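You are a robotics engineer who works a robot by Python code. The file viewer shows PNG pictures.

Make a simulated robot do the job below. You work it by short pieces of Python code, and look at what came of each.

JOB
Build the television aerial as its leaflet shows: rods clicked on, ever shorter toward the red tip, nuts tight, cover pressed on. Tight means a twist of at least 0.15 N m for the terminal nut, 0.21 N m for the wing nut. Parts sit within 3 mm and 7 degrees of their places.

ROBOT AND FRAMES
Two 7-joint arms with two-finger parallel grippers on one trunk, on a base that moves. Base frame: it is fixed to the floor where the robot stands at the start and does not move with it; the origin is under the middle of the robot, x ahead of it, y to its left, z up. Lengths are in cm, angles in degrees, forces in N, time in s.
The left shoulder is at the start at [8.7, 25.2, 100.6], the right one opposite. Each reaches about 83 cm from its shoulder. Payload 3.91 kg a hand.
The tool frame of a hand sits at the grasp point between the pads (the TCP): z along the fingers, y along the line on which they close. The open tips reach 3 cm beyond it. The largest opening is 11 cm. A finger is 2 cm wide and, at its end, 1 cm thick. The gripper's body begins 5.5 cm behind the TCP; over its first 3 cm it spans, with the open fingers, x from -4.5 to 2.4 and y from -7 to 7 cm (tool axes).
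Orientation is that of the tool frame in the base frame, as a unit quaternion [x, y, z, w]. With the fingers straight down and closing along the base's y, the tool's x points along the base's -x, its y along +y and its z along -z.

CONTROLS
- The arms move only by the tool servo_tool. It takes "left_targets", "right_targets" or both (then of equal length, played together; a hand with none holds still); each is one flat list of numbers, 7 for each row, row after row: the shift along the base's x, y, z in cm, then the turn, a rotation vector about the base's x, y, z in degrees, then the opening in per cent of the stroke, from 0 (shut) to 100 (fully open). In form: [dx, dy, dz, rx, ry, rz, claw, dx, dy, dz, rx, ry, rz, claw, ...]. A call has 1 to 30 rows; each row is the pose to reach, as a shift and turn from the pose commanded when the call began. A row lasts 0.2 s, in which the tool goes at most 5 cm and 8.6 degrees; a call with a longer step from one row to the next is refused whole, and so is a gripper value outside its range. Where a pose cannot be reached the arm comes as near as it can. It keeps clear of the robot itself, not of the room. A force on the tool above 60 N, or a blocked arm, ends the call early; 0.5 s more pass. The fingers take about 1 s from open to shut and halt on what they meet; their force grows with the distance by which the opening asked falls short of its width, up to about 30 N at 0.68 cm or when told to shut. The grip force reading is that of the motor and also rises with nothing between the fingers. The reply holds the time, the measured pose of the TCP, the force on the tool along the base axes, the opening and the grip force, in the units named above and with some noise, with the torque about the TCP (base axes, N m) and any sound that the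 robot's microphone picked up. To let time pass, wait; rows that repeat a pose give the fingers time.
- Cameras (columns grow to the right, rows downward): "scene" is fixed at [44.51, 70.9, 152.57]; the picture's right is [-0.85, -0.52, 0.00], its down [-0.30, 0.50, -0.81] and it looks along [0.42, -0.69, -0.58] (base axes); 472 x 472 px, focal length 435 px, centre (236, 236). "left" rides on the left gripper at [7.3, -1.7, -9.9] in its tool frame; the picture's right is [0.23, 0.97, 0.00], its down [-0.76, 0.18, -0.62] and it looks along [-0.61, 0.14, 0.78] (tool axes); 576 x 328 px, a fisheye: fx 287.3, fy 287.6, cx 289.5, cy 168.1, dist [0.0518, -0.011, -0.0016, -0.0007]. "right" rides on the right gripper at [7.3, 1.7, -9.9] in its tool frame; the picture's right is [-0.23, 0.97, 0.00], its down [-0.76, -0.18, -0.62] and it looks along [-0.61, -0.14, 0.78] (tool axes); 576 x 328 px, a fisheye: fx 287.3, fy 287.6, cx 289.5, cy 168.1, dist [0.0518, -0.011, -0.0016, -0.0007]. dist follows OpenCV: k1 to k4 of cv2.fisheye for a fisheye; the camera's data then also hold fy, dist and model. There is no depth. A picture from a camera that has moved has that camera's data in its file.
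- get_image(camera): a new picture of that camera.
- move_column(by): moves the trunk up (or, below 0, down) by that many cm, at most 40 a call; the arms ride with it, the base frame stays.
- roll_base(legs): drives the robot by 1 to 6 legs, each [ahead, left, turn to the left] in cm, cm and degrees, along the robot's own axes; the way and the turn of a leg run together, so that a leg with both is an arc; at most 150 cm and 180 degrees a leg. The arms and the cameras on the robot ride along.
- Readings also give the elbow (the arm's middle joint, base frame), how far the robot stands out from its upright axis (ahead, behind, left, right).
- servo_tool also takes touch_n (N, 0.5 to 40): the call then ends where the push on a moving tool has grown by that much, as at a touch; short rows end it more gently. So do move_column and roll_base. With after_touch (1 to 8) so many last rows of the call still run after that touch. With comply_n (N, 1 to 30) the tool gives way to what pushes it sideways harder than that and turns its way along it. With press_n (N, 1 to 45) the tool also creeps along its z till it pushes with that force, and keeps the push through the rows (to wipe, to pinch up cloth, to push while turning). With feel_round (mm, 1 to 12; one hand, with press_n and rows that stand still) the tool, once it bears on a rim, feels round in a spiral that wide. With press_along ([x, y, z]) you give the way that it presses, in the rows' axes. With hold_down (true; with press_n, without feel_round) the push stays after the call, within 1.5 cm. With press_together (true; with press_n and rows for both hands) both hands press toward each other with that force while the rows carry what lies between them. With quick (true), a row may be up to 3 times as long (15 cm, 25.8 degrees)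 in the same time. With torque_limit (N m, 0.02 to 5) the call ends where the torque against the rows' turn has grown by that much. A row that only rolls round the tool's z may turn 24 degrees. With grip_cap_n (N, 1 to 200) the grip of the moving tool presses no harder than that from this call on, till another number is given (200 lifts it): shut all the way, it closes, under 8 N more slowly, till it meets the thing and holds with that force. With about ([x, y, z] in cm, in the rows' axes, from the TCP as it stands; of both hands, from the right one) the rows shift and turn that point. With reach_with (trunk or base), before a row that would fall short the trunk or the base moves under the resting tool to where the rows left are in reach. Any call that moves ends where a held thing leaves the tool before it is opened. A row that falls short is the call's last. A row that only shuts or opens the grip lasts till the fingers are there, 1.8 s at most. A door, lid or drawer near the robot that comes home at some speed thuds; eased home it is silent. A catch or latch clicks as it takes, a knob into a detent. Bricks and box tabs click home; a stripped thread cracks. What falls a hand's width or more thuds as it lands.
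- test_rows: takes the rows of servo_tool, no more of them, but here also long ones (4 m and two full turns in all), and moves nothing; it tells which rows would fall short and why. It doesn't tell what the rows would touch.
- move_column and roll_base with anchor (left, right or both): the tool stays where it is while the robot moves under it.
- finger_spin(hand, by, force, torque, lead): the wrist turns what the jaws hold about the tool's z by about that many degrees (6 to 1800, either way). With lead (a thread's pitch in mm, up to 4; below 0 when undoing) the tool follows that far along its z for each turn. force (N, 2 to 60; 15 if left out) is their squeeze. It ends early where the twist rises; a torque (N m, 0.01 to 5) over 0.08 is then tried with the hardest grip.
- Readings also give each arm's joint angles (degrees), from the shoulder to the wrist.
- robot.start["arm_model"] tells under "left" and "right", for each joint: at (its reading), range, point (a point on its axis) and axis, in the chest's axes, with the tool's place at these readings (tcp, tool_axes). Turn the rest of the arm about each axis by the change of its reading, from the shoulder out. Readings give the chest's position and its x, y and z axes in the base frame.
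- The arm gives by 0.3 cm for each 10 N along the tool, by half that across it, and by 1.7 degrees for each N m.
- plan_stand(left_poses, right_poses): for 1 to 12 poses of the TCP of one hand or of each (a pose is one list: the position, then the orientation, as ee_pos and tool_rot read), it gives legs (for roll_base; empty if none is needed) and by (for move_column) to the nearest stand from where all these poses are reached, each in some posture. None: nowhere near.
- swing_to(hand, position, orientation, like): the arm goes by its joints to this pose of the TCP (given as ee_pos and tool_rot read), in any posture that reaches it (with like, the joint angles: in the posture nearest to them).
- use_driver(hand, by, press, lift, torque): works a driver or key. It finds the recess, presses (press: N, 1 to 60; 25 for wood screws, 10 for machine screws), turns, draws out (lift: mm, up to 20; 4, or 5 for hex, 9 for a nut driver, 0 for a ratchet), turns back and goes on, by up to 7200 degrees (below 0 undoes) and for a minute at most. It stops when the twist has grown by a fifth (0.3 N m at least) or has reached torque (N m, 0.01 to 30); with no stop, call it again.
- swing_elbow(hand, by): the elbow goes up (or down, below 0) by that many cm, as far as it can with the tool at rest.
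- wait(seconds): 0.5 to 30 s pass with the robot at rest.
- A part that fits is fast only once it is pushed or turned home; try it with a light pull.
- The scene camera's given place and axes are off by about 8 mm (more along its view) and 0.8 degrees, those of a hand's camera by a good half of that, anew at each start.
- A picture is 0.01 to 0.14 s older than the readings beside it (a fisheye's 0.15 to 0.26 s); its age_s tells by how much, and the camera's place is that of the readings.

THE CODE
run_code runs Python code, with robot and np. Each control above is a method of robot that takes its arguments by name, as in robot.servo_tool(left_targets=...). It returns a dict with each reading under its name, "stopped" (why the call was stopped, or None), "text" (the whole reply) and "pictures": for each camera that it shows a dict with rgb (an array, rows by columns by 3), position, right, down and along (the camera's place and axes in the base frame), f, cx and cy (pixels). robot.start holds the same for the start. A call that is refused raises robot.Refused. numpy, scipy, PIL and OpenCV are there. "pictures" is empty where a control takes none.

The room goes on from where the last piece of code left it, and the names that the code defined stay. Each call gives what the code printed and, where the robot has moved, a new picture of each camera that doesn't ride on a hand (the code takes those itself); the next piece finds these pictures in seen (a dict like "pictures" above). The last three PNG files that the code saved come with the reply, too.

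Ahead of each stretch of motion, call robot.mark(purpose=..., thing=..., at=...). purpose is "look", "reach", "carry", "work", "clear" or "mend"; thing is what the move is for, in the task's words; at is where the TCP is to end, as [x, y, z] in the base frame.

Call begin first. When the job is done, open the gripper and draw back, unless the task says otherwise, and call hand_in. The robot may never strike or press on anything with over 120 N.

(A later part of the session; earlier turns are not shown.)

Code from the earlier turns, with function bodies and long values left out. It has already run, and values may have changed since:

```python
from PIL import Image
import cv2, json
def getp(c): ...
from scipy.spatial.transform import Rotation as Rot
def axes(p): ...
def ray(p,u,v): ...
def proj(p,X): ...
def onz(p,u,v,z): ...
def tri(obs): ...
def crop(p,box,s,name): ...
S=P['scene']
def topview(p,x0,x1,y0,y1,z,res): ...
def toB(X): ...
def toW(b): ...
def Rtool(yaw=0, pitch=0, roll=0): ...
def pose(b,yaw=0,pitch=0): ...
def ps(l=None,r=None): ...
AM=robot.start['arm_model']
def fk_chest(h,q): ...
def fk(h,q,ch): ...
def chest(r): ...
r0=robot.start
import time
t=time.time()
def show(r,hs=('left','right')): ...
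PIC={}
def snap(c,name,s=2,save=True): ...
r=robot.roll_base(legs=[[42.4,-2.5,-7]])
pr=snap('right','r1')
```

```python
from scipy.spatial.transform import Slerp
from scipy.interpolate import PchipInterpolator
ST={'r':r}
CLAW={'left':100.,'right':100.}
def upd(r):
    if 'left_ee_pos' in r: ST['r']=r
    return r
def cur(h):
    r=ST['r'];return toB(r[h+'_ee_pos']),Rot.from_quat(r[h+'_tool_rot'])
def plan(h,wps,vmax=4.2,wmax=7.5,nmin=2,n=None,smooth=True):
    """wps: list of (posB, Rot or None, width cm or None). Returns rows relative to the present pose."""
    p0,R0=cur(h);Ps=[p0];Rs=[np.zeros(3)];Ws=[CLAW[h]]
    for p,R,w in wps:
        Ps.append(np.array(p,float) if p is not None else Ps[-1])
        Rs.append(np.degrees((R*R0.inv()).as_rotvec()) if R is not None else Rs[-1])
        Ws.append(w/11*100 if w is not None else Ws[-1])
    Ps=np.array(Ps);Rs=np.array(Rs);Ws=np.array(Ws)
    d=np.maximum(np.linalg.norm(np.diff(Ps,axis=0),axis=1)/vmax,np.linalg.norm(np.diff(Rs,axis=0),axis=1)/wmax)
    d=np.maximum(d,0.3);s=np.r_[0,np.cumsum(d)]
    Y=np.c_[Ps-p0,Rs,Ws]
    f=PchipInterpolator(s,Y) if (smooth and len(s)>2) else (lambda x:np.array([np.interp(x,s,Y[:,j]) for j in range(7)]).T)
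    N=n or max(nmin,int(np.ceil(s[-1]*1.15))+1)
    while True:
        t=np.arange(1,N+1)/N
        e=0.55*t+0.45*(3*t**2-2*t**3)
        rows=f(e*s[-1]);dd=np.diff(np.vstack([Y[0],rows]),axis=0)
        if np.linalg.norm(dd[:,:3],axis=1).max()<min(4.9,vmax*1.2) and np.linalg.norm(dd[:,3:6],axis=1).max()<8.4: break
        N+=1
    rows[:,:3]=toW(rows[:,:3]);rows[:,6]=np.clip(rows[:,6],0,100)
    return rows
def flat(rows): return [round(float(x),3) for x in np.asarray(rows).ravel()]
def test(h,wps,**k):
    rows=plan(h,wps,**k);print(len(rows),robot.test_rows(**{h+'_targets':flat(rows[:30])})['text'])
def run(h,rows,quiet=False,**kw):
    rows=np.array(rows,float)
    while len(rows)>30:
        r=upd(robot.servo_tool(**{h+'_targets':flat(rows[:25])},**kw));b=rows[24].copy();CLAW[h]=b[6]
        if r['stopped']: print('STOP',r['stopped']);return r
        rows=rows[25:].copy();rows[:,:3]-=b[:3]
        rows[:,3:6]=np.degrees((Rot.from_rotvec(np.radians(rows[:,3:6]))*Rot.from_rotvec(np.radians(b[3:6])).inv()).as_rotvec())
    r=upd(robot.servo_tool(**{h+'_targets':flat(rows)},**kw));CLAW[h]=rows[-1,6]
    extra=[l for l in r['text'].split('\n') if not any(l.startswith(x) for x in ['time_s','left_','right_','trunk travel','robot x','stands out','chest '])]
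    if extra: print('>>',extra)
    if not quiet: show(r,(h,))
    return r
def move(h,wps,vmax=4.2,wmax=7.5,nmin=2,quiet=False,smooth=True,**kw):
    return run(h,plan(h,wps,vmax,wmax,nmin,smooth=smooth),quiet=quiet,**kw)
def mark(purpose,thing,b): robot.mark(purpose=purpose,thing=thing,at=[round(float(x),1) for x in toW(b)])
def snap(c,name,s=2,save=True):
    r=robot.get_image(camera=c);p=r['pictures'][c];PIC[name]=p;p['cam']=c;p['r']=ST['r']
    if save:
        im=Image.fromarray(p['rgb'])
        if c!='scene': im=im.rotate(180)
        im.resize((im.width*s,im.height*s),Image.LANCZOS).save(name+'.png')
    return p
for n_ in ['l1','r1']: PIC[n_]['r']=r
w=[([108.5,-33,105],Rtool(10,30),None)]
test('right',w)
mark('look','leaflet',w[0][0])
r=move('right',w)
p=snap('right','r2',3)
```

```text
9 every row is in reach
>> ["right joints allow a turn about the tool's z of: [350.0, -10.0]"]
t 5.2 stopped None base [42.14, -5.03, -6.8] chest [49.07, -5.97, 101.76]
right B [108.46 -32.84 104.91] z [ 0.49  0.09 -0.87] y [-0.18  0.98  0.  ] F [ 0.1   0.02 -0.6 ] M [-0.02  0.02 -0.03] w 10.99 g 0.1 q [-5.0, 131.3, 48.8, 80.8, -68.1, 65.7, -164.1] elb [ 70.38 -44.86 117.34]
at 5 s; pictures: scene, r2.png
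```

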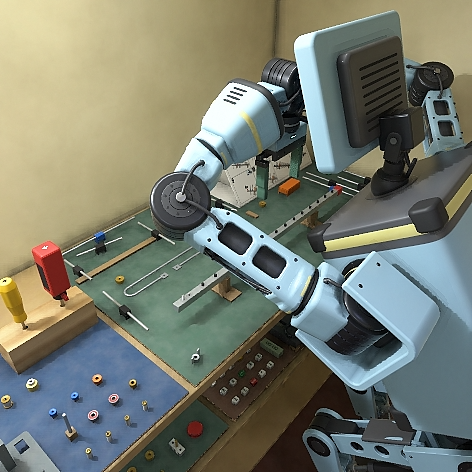

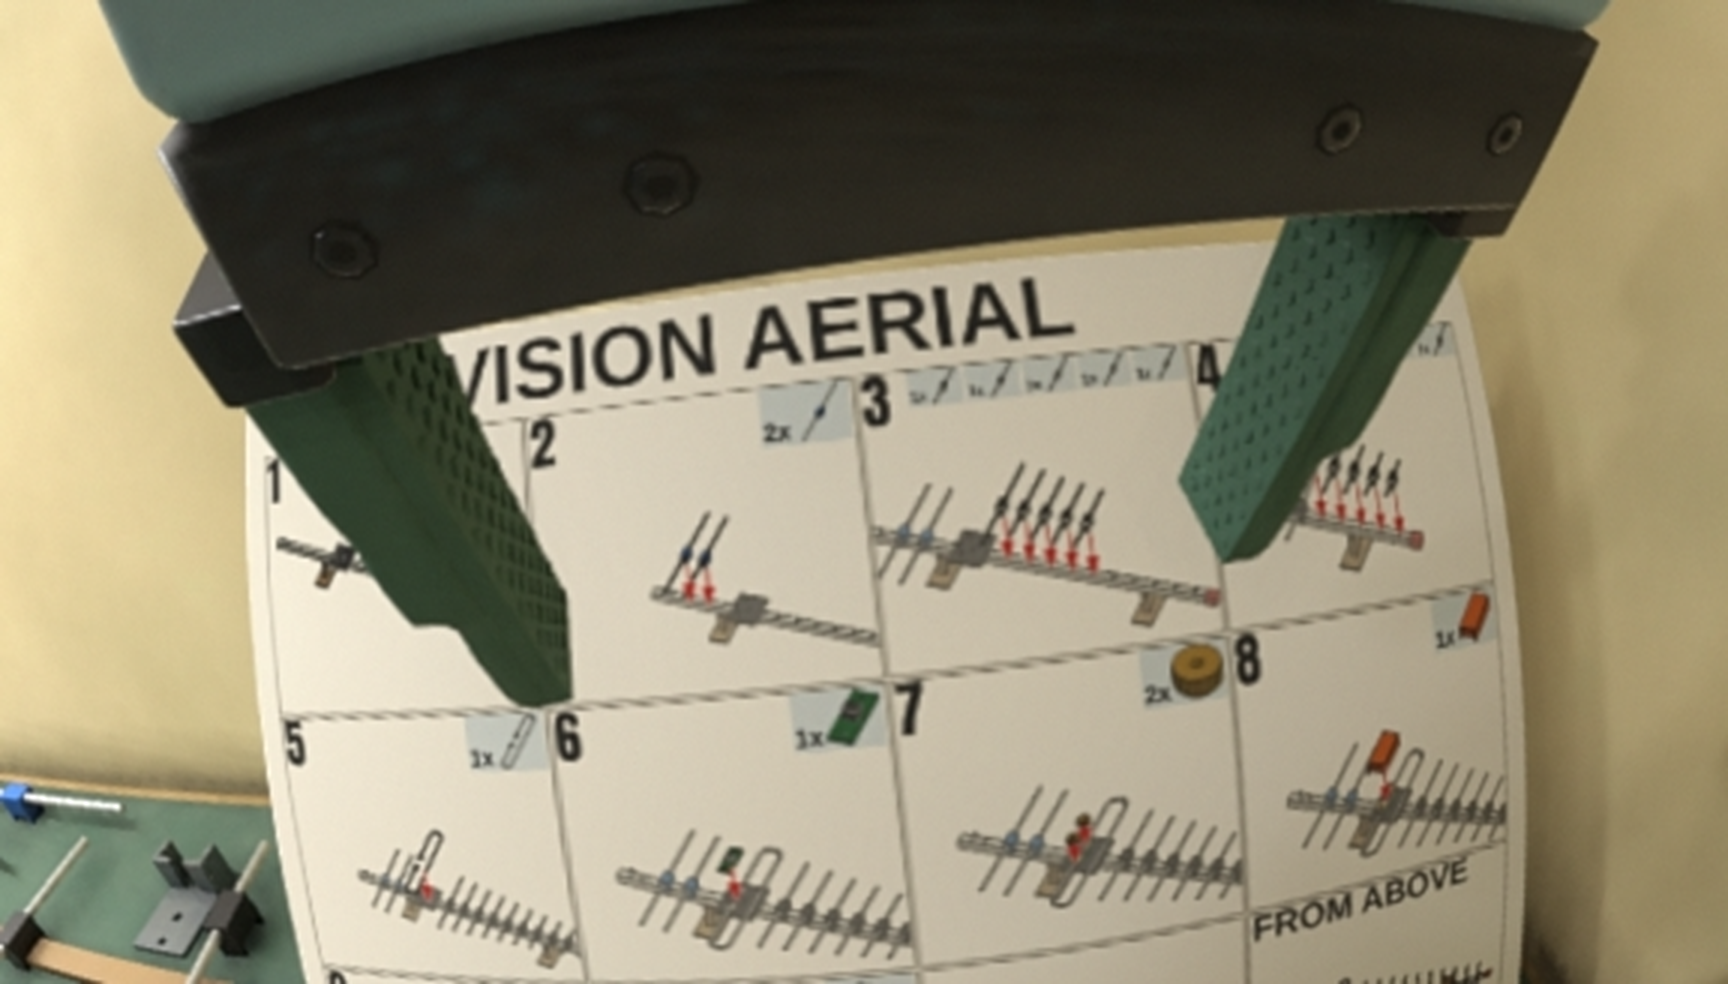

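```python
def snap(c,name,s=2,save=True,n=3):
    ims=[];ps_=[]
    for i in range(n):
        p=robot.get_image(camera=c)['pictures'][c];ims.append(p['rgb'].astype(np.float32));ps_.append(p)
    p=dict(p);p['rgb']=np.clip(np.mean(ims,0)+.5,0,255).astype(np.uint8)
    for k in ['position','right','down','along']: p[k]=np.mean([q[k] for q in ps_],0)
    PIC[name]=p;p['cam']=c;p['r']=ST['r']
    if save:
        im=Image.fromarray(p['rgb'])
        if c!='scene': im=im.rotate(180)
        im.resize((im.width*s,im.height*s),Image.LANCZOS).save(name+'.png')
    return p
snap('right','r2',save=False,n=6)
w=[([108,-33,92.5],Rtool(8,19),None)]
test('right',w)
mark('look','leaflet',w[0][0])
r=move('right',w)
p=snap('right','r3',3,n=6)
def planeview(p,o,ex,ey,W,H,res):
    a,b=np.meshgrid(np.arange(0,W,res),np.arange(0,H,res))
    X=toW(np.array(o)+a[...,None]*np.array(ex)+b[...,None]*np.array(ey))
    uv=proj(p,X).astype(np.float32)
    return cv2.remap(p['rgb'],uv[...,0],uv[...,1],cv2.INTER_LANCZOS4)
sl=np.array([-15.1,0,-26.5]);sl/=np.linalg.norm(sl)
Image.fromarray(planeview(p,np.array([125.3,-12,104.5])+sl*11,[0,-1,0],sl,46,21,0.025)).save('a.png')
```

```text
5 every row is in reach
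>> ["right joints allow a turn about the tool's z of: [340.0, -10.0]"]
t 6.6 stopped None base [42.14, -5.03, -6.8] chest [49.22, -5.94, 101.61]
right B [107.95 -32.95  92.69] z [ 0.32  0.04 -0.95] y [-0.13  0.99 -0.  ] F [-0.21 -0.54  0.  ] M [-0.01  0.01 -0.01] w 10.99 g 0.1 q [-14.1, 132.1, 44.1, 83.4, -69.0, 62.7, -160.0] elb [ 73.27 -44.45 114.11]
at 7 s; pictures: scene, r3.png, a.png
```

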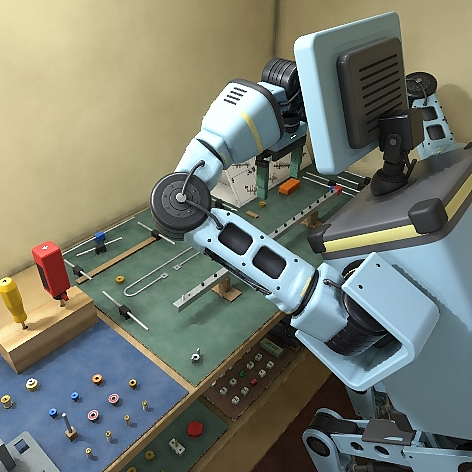

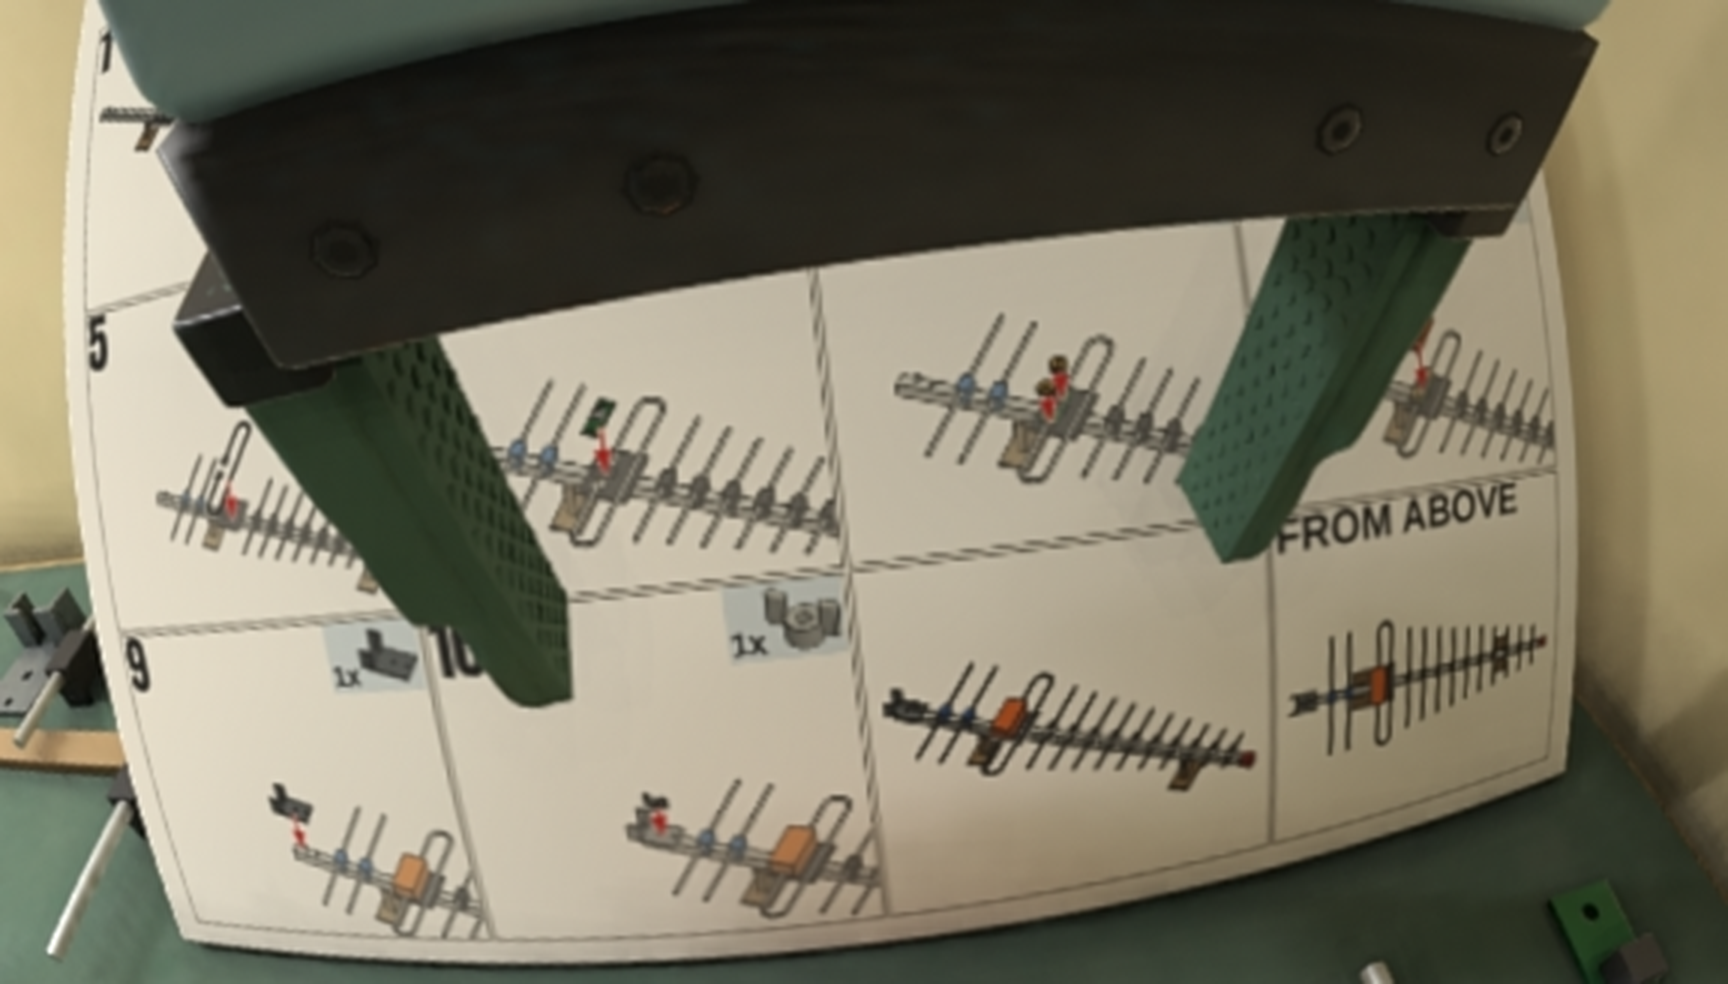

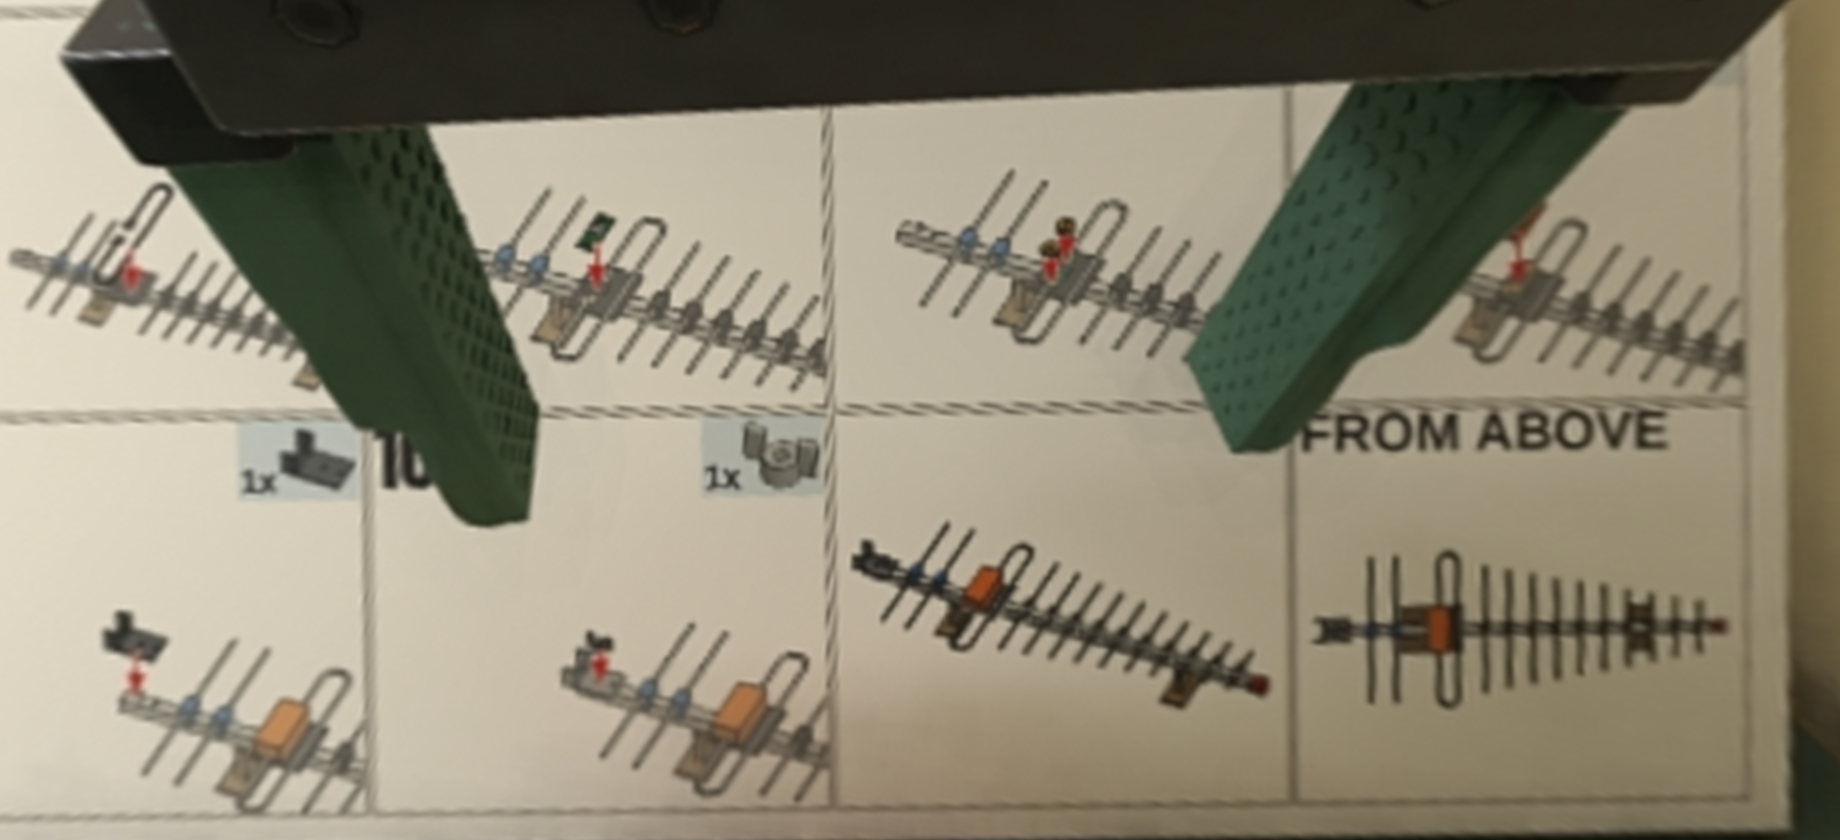

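```python
def un(p,x,y,s=2):
    # pixel of the shown (turned, scaled) picture -> raw pixel
    H,W=p['rgb'].shape[:2]
    if p['cam']=='scene': return (x+.5)/s-.5,(y+.5)/s-.5
    return W-1-((x+.5)/s-.5),H-1-((y+.5)/s-.5)
S['cam']='scene';PIC['S']=S
def T(*obs):
    X,e=tri([(PIC[n],)+un(PIC[n],x,y,s) for n,x,y,s in obs]);return toB(X),e
def Oz(n,x,y,z,s=2): return toB(onz(PIC[n],*un(PIC[n],x,y,s),z))
print('post far',T(('l1',562,418,2),('r1',47,563,2),('S',687,755,3)))
print('post near',T(('l1',541,478,2),('r1',37,618,2),('S',729,778,3)))
lp=[(673,483),(735,495),(795,508),(853,519),(909,528),(959,536),(1006,542),(1048,548),(1087,552),(1121,555)]
rp=[(127,599),(170,600),(219,600),(271,598),(328,594),(388,589),(451,582),(515,573),(579,562),(643,550)]
for a,b in zip(lp,rp): print(T(('l1',*a,2),('r1',*b,2)))
print('nut2',T(('l1',434,243,2),('r1',15,413,2)))
print('tab',T(('l1',493,315,2),('r1',56,466,2)),T(('l1',538,325,2),('r1',85,464,2)))
print('blue2',T(('l1',1143,530,2),('r1',747,481,2)))
for k,xy in dict(b=(747,481),b1=(703,355),b2=(798,636),H=(776,443),H1=(737,341),H2=(822,570),I=(862,527),I1=(824,427),I2=(904,639),J=(915,505),J1=(871,404),J2=(959,617)).items(): print(k,Oz('r1',*xy,80))
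print('edge',Oz('r1',993,635,78),Oz('r1',862,345,78))
def zoom(n,box,s,out,s0=2):
    p=PIC[n];im=Image.fromarray(p['rgb'])
    if p['cam']!='scene': im=im.rotate(180)
    b=[int(round(x/s0)) for x in box];im=im.crop(b)
    im.resize((im.width*s,im.height*s),Image.BICUBIC).save(out);print('zoom origin(1x)',b[:2],'scale',s)
zoom('r1',(660,320,1020,656),7,'a.png')
zoom('l1',(260,160,900,540),5,'b.png')
```

```text
post far (array([88.28, 15.3 , 87.21]), [0.6, 0.08, 0.52])
post near (array([83.75, 15.33, 87.36]), [0.58, 0.12, 0.47])
(array([85.87,  7.13, 86.03]), [0.23, 0.23])
(array([85.91,  3.05, 86.13]), [0.17, 0.17])
(array([85.95, -1.06, 86.01]), [0.16, 0.16])
(array([85.98, -5.15, 86.04]), [0.16, 0.16])
(array([86.04, -9.33, 86.11]), [0.16, 0.16])
(array([ 86.08, -13.43,  86.05]), [0.14, 0.14])
(array([ 86.13, -17.57,  86.07]), [0.11, 0.11])
(array([ 86.16, -21.69,  86.03]), [0.12, 0.12])
(array([ 86.2 , -25.81,  86.13]), [0.12, 0.12])
(array([ 86.27, -30.01,  86.02]), [0.07, 0.07])
nut2 (array([107.91,  35.24,  79.48]), [0.53, 0.53])
tab (array([101.07,  25.94,  78.85]), [0.5, 0.5]) (array([101.08,  21.49,  78.89]), [0.48, 0.48])
blue2 (array([ 91.57, -40.58,  80.29]), [0.08, 0.08])
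b [ 91.59 -40.71  80.  ]
b1 [104.3  -40.82  80.  ]
b2 [ 78.6  -40.74  80.  ]
H [ 94.32 -44.38  80.  ]
H1 [105.23 -44.59  80.  ]
H2 [ 82.91 -44.31  80.  ]
I [ 85.28 -49.05  80.  ]
I1 [ 94.78 -49.37  80.  ]
I2 [ 75.54 -49.11  80.  ]
J [ 85.64 -54.82  80.  ]
J1 [ 95.9  -55.08  80.  ]
J2 [ 75.35 -54.72  80.  ]
edge [ 72.47 -58.93  78.  ] [103.5  -58.97  78.  ]
zoom origin(1x) [330, 160] scale 7
zoom origin(1x) [130, 80] scale 5
at 7 s; pictures: a.png, b.png
```

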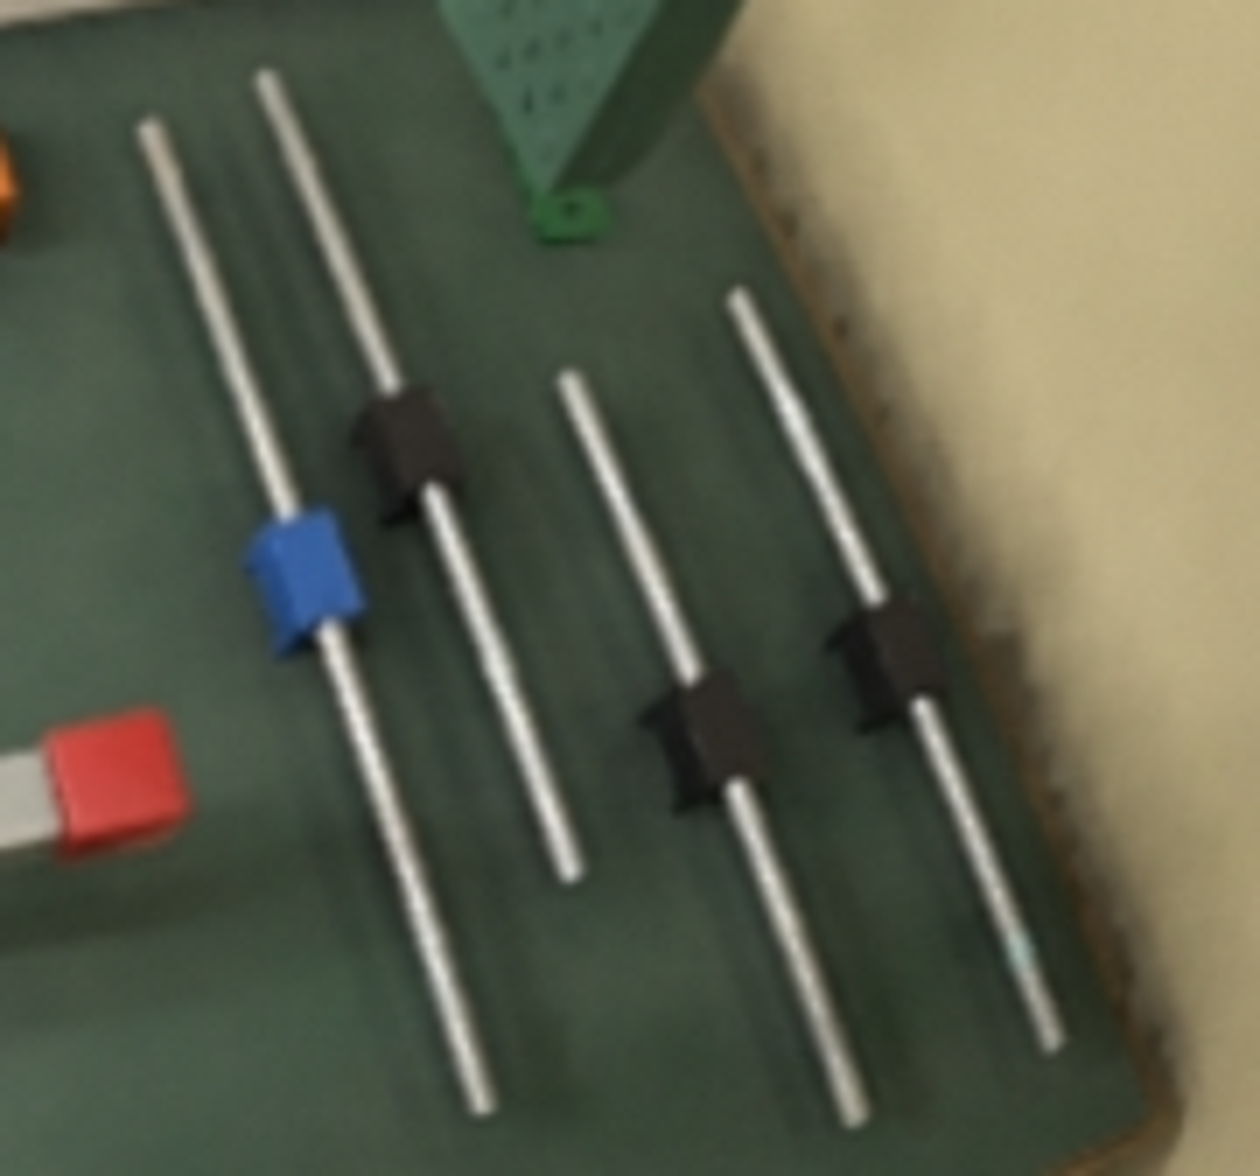

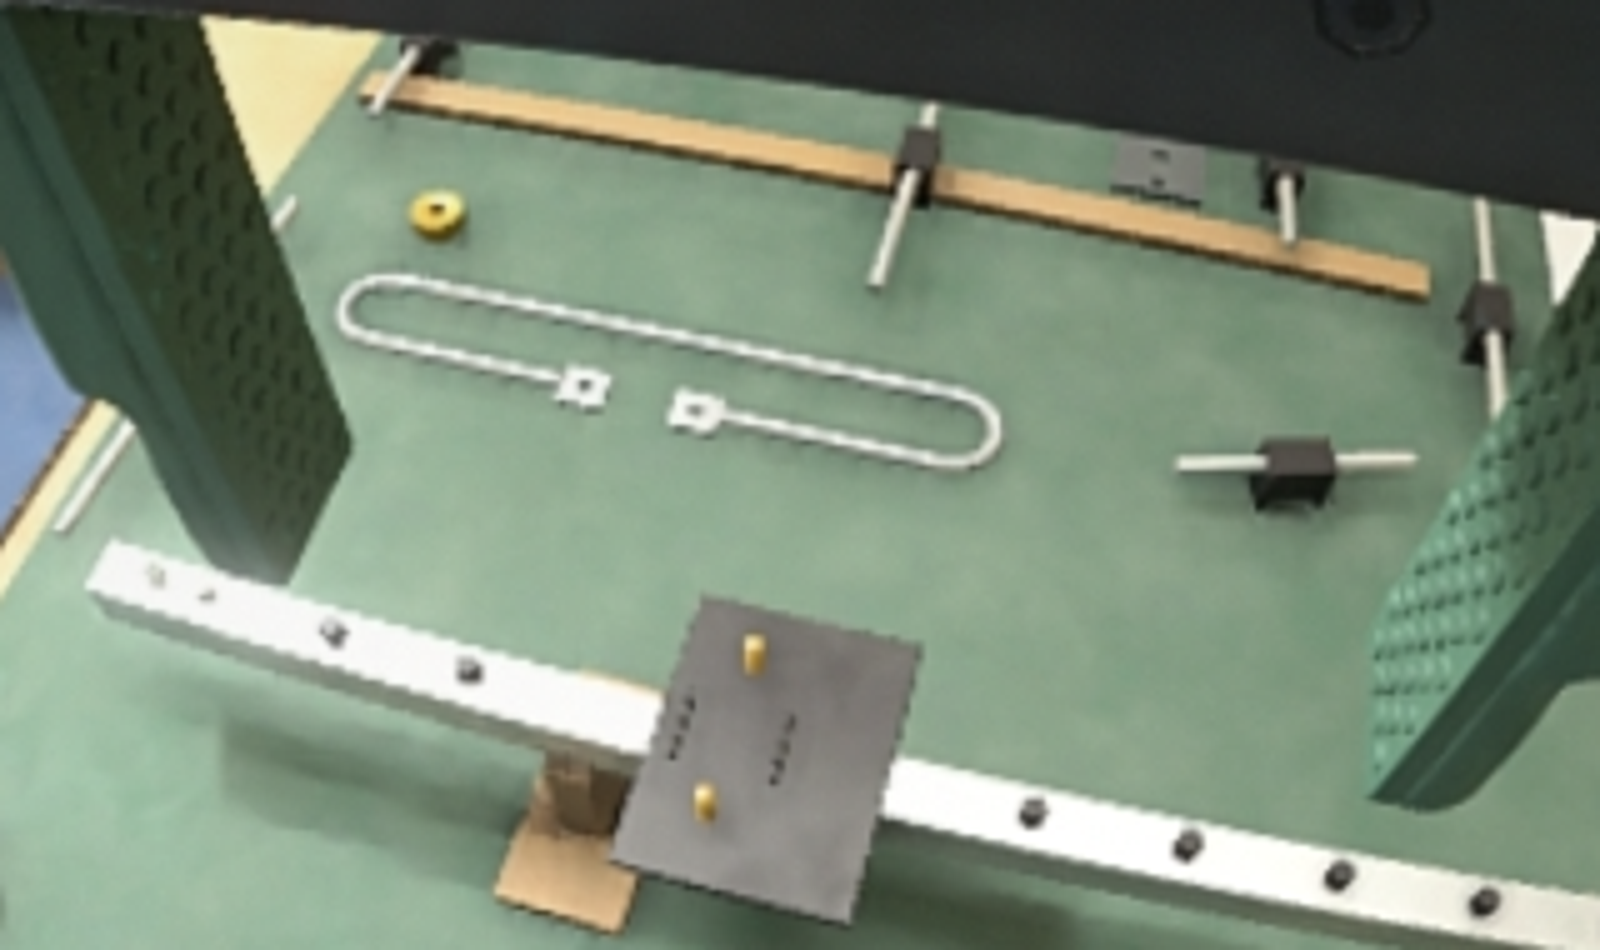

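```python
w=[([99,-37.5,93],None,None),([91.5,-40.7,91],Rtool(0,0),3.0)]
w=[([91.5,-40.7,91],Rtool(0,0),3.0)]
test('right',w)
mark('reach','blue rod',[91.5,-40.7,82])
r=move('right',w)
p=snap('right','r4',3,n=4)
```

```text
7 every row is in reach
>> ["right joints allow a turn about the tool's z of: [350.0, -20.0]"]
t 8.4 stopped None base [42.14, -5.03, -6.8] chest [49.09, -5.95, 101.81]
right B [ 91.26 -40.76  91.  ] z [-0. -0. -1.] y [-0.  1. -0.] F [-0.21 -0.54 -0.5 ] M [ 0.03  0.02 -0.01] w 2.94 g 0.0 q [5.0, 110.7, 33.2, 104.0, -72.5, 86.9, -152.6] elb [ 62.92 -52.37 110.69]
at 8 s; pictures: scene, r4.png
```

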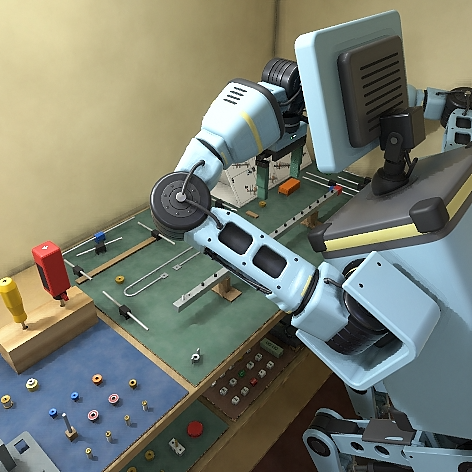

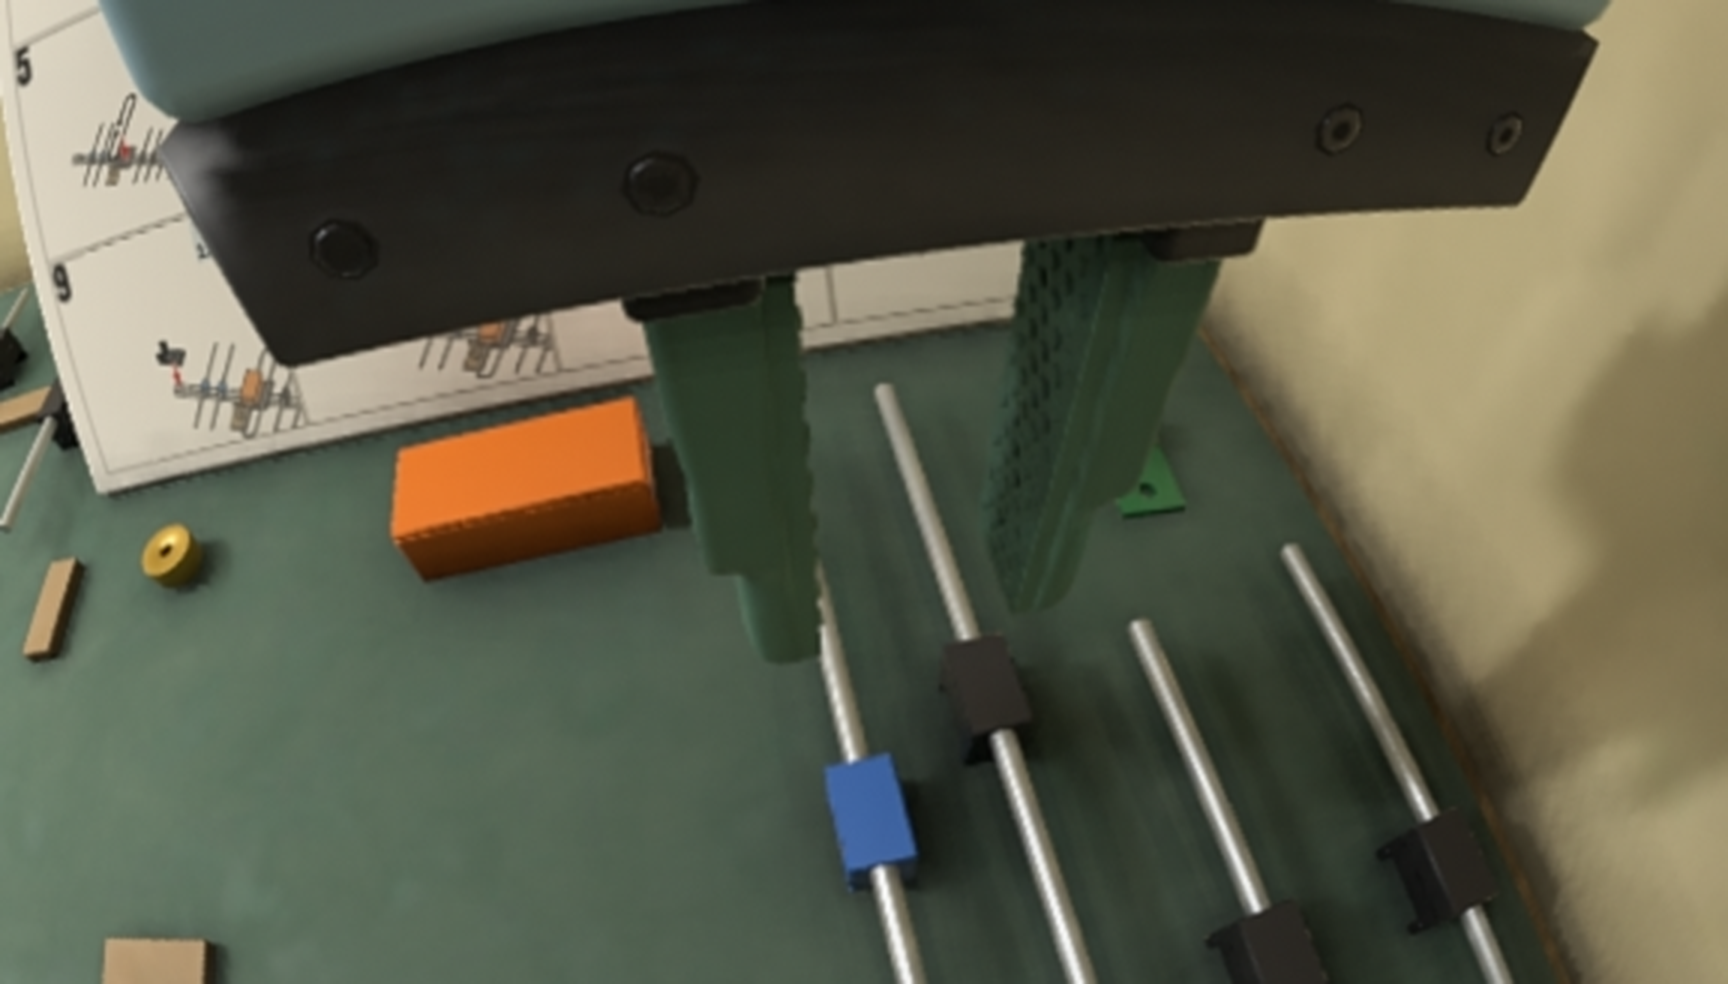

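```python
print(r['text'])
for n_ in ['r1','r2','r3','r4']: print(n_,PIC[n_]['r']['stands out'],toB(PIC[n_]['r']['right_elbow']))
p=snap('scene','s4',save=False)
crop(p,(330,0,472,170),7,'a.png')
zoom('r4',(760,330,1620,984),5,'b.png',3)
```

```text
time_s: 8.4
left_ee_pos: [78.55, -2.09, 110.37]
left_tool_rot: [0.06, 0.998, -0.001, 0.0]
left_ft_force: [-0.6, -1.0, 1.2]
left_moment: [0.02, -0.01, 0.01]
left_width: 11.0
left_grip_force: 0.0
left_joint angles: [149.2, 20.9, -62.5, 105.9, -55.5, 115.1, -81.3]
left_elbow: [83.14, 24.98, 114.67]
right_ee_pos: [82.8, -55.99, 91.0]
right_tool_rot: [0.086, 0.996, 0.0, -0.001]
right_ft_force: [-0.3, -0.5, -0.5]
right_moment: [0.03, 0.02, -0.01]
right_width: 2.94
right_grip_force: 0.0
right_joint angles: [5.0, 110.7, 33.2, 104.0, -72.5, 86.9, -152.6]
right_elbow: [52.87, -62.5, 110.69]
right joints allow a turn about the tool's z of: [350.0, -20.0]
trunk travel left (down, up): [-26.5, 25.0]
robot x, y, heading: [42.14, -5.03, -6.8]
stands out: [51.6, 32.0, 41.5, 63.2]
chest position: [49.09, -5.95, 101.81]
chest axes: [[0.8093, -0.0989, -0.579], [0.1214, 0.9926, 0.0002], [0.5747, -0.0705, 0.8153]]
r1 [45.8, 32.0, 41.5, 56.3] [ 62.6  -44.87 122.96]
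r2 [67.3, 32.0, 41.5, 56.4] [ 70.38 -44.86 117.34]
r3 [66.1, 32.0, 41.4, 56.3] [ 73.27 -44.45 114.11]
r4 [51.6, 32.0, 41.5, 63.2] [ 62.92 -52.37 110.69]
zoom origin(1x) [253, 110] scale 5
at 8 s; pictures: a.png, b.png
```

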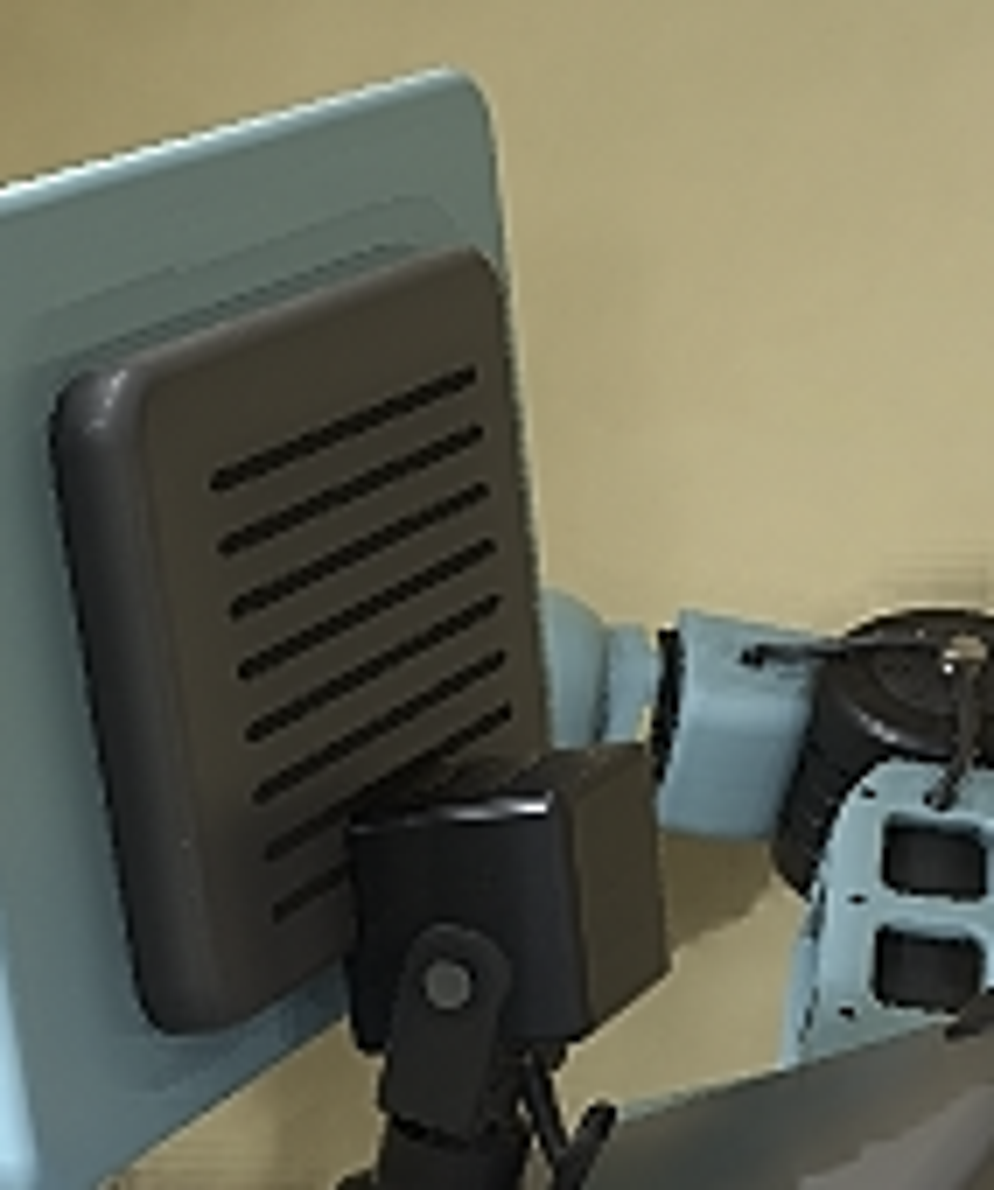

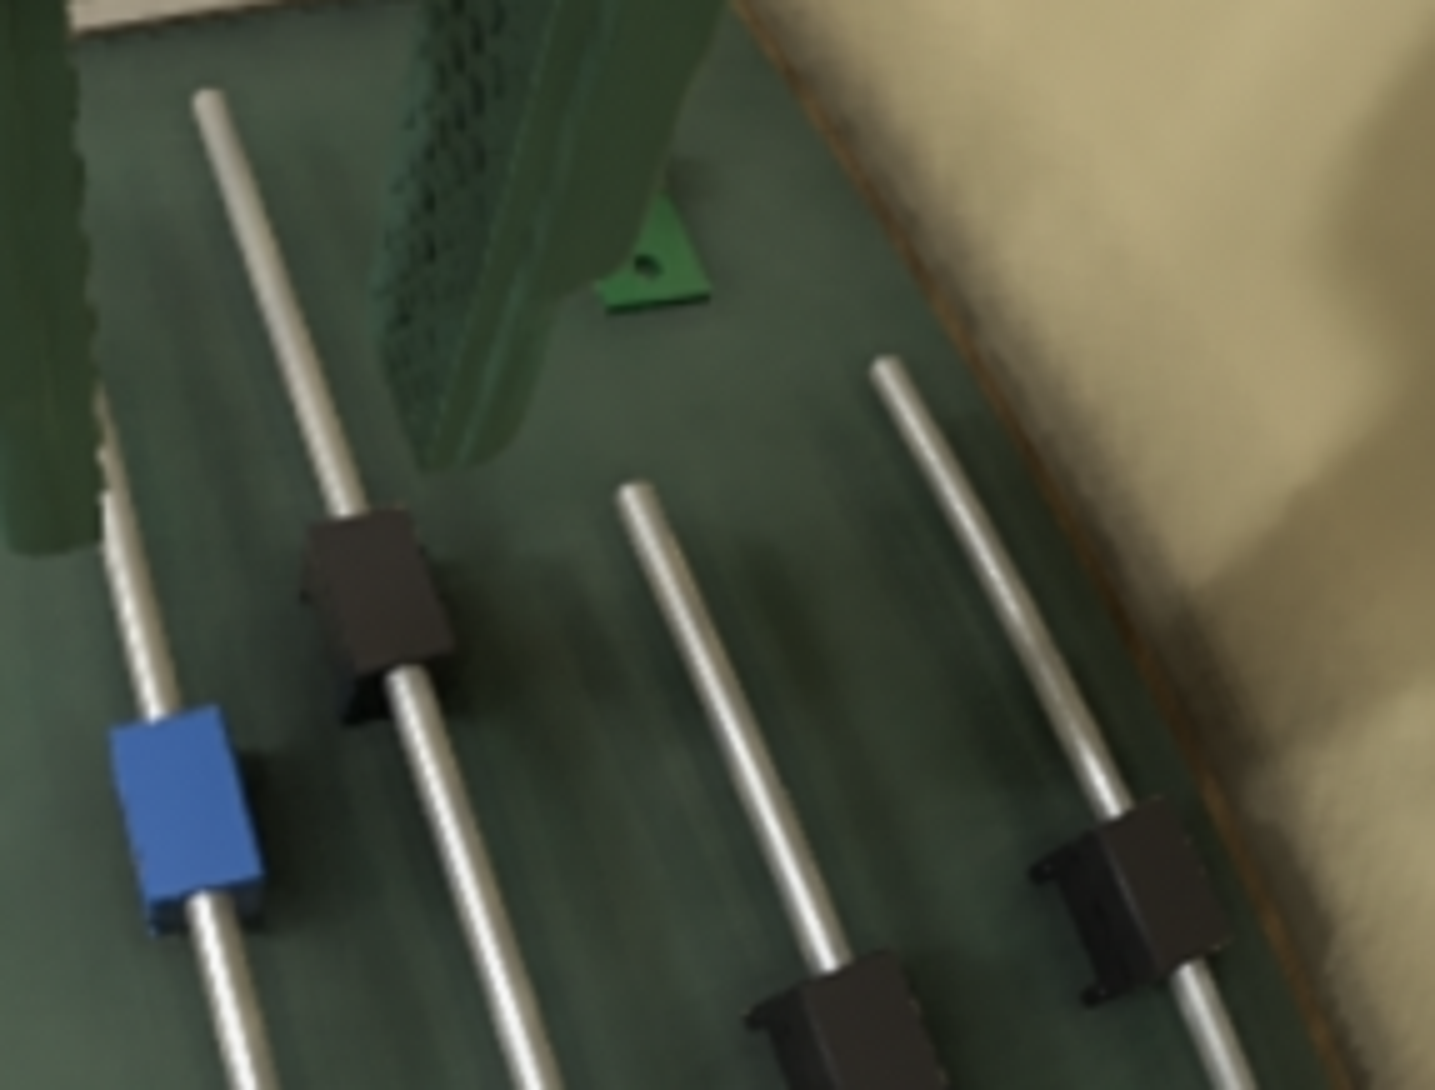

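```python
from PIL import ImageDraw
def disp(p):
    a=p['rgb']
    return a if p['cam']=='scene' else a[::-1,::-1]
def raw2d(p,uv):
    uv=np.asarray(uv,float);H,W=p['rgb'].shape[:2]
    return uv if p['cam']=='scene' else np.stack([W-1-uv[...,0],H-1-uv[...,1]],-1)
def tile(n,cx,cy,hw=30,hh=30,s=10,gamma=1.0,marks=None,lines=None,grid=True):
    # crop round display px (1x); ticks give display px
    p=PIC[n];a=disp(p);x0=int(round(cx-hw));y0=int(round(cy-hh))
    im=Image.fromarray(np.ascontiguousarray(a)).crop((x0,y0,x0+2*hw,y0+2*hh)).resize((2*hw*s,2*hh*s),Image.BICUBIC)
    if gamma!=1: im=Image.fromarray((255*(np.asarray(im)/255.)**gamma).astype(np.uint8))
    d=ImageDraw.Draw(im)
    f=lambda x,y:((x-x0+.5)*s-.5,(y-y0+.5)*s-.5)
    if grid:
        for x in range((x0//10+1)*10,x0+2*hw,10):
            X,_=f(x,0);d.line([X,0,X,8],fill=(255,255,0));d.text((X+2,8),str(x),fill=(255,255,0))
            for y in range((y0//10+1)*10,y0+2*hh,10):
                X,Y=f(x,y);d.point([(X,Y),(X+1,Y),(X,Y+1),(X+1,Y+1)],fill=(255,255,0))
        for y in range((y0//10+1)*10,y0+2*hh,10):
            _,Y=f(0,y);d.line([0,Y,8,Y],fill=(255,255,0));d.text((10,Y-5),str(y),fill=(255,255,0))
    for m in (marks if marks is not None else []):
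        X,Y=f(*m);d.line([X-5,Y,X+5,Y],fill=(255,0,0));d.line([X,Y-5,X,Y+5],fill=(255,0,0))
    for l in (lines or []):
        d.line([f(*q) for q in l],fill=(255,0,255))
    d.text((2,im.height-12),f'{n} o=({x0},{y0}) s={s}',fill=(255,255,255))
    return im
def sheet(tiles,cols,out):
    w=max(t.width for t in tiles);h=max(t.height for t in tiles);rows=(len(tiles)+cols-1)//cols
    im=Image.new('RGB',(w*cols,h*rows))
    for i,t in enumerate(tiles): im.paste(t,((i%cols)*w,(i//cols)*h))
    im.save(out)
sheet([tile('r3',175,215),tile('r3',410,170),tile('r4',262,200,gamma=.7),tile('r4',342,185,gamma=.7)],2,'a.png')
```

```text
at 8 s; pictures: a.png
```

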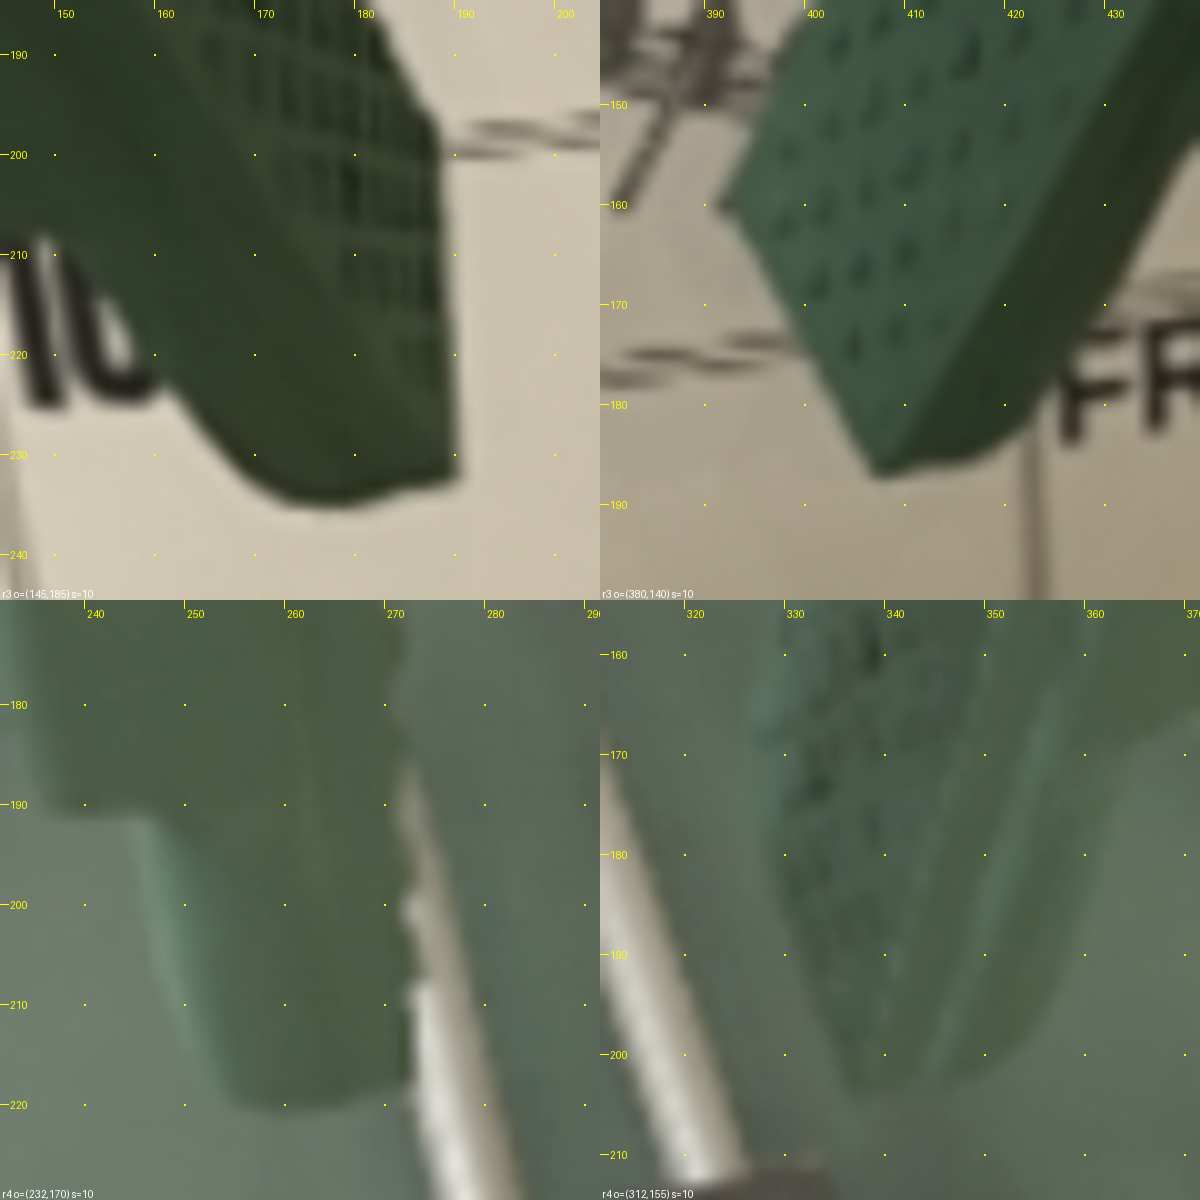

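```python
def toolpose(r,h): return np.array(r[h+'_ee_pos']),Rot.from_quat(r[h+'_tool_rot']).as_matrix()
def nominal(h):
    ts=[];Ms=[]
    for n_,p in PIC.items():
        if p['cam']==h:
            e,R=toolpose(p['r'],h);q=p.get('raw',p);ts.append(R.T@(q['position']-e));Ms.append(axes(q)@R)
    U_,_,V_=np.linalg.svd(np.mean(Ms,0));return np.mean(ts,0),U_@V_,np.array(ts)
print(nominal('right'));print(nominal('left'))
def gmask(p):
    # 1 where the gripper does not hide the view
    h=p['cam'];e,R=toolpose(p['r'],h);w=p['r'][h+'_width']/2;m=np.ones(p['rgb'].shape[:2],np.uint8)
    def box(x0,x1,y0,y1,z0,z1):
        g=np.array([[x,y,z] for x in np.linspace(x0,x1,4) for y in np.linspace(y0,y1,9) for z in np.linspace(z0,z1,6)])
        uv=proj(p,e+g@R.T);cv2.fillConvexPoly(m,cv2.convexHull(uv.astype(np.int32)),0)
    box(-1.4,1.4,w-.5,w+2.4,-6,3.4);box(-1.4,1.4,-w-2.4,-w+.5,-6,3.4)
    box(-4,2.7,-6.5,6.5,-12,-5.0)
    return m
def planemap(p,o,ex,ey,W,H,res):
    a,b=np.meshgrid(np.arange(0,W,res),np.arange(0,H,res))
    X=toW(np.array(o)+a[...,None]*np.array(ex)+b[...,None]*np.array(ey))
    uv=proj(p,X).astype(np.float32)
    g=cv2.remap(p['rgb'],uv[...,0],uv[...,1],cv2.INTER_CUBIC)
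    m=cv2.remap(gmask(p),uv[...,0],uv[...,1],cv2.INTER_NEAREST,borderValue=0)
    return g,m,uv
print(T(('r1',387,366,2),('r3',184,938,3),('r4',100,492,3)),T(('r2',268,458,3),('r3',100,32,3)))
o=np.array([125.3-1.0,-11,104.5]);res=0.06
G={n_:planemap(PIC[n_],o,[0,-1,0],sl,49,32,res) for n_ in ['r1','r2','r3','r4']}
sheet([Image.fromarray(G[n_][0]*G[n_][1][...,None]) for n_ in G],2,'a.png')
```

```text
(array([ 7.22,  1.75, -9.9 ]), array([[-0.23,  0.97,  0.  ],
       [-0.76, -0.18, -0.62],
       [-0.61, -0.14,  0.78]]), array([[  7.39,   1.9 ,  -9.95],
       [  7.1 ,   1.68,  -9.82],
       [  7.15,   1.71,  -9.84],
       [  7.25,   1.72, -10.  ]]))
(array([ 7.29, -1.76, -9.96]), array([[ 0.23,  0.97, -0.  ],
       [-0.76,  0.18, -0.62],
       [-0.61,  0.14,  0.78]]), array([[ 7.29, -1.76, -9.96]]))
(array([108.07, -11.63,  79.09]), [0.58, 0.18, 0.55]) (array([122.41, -11.56, 103.  ]), [0.21, 0.21])
at 8 s; pictures: a.png
```

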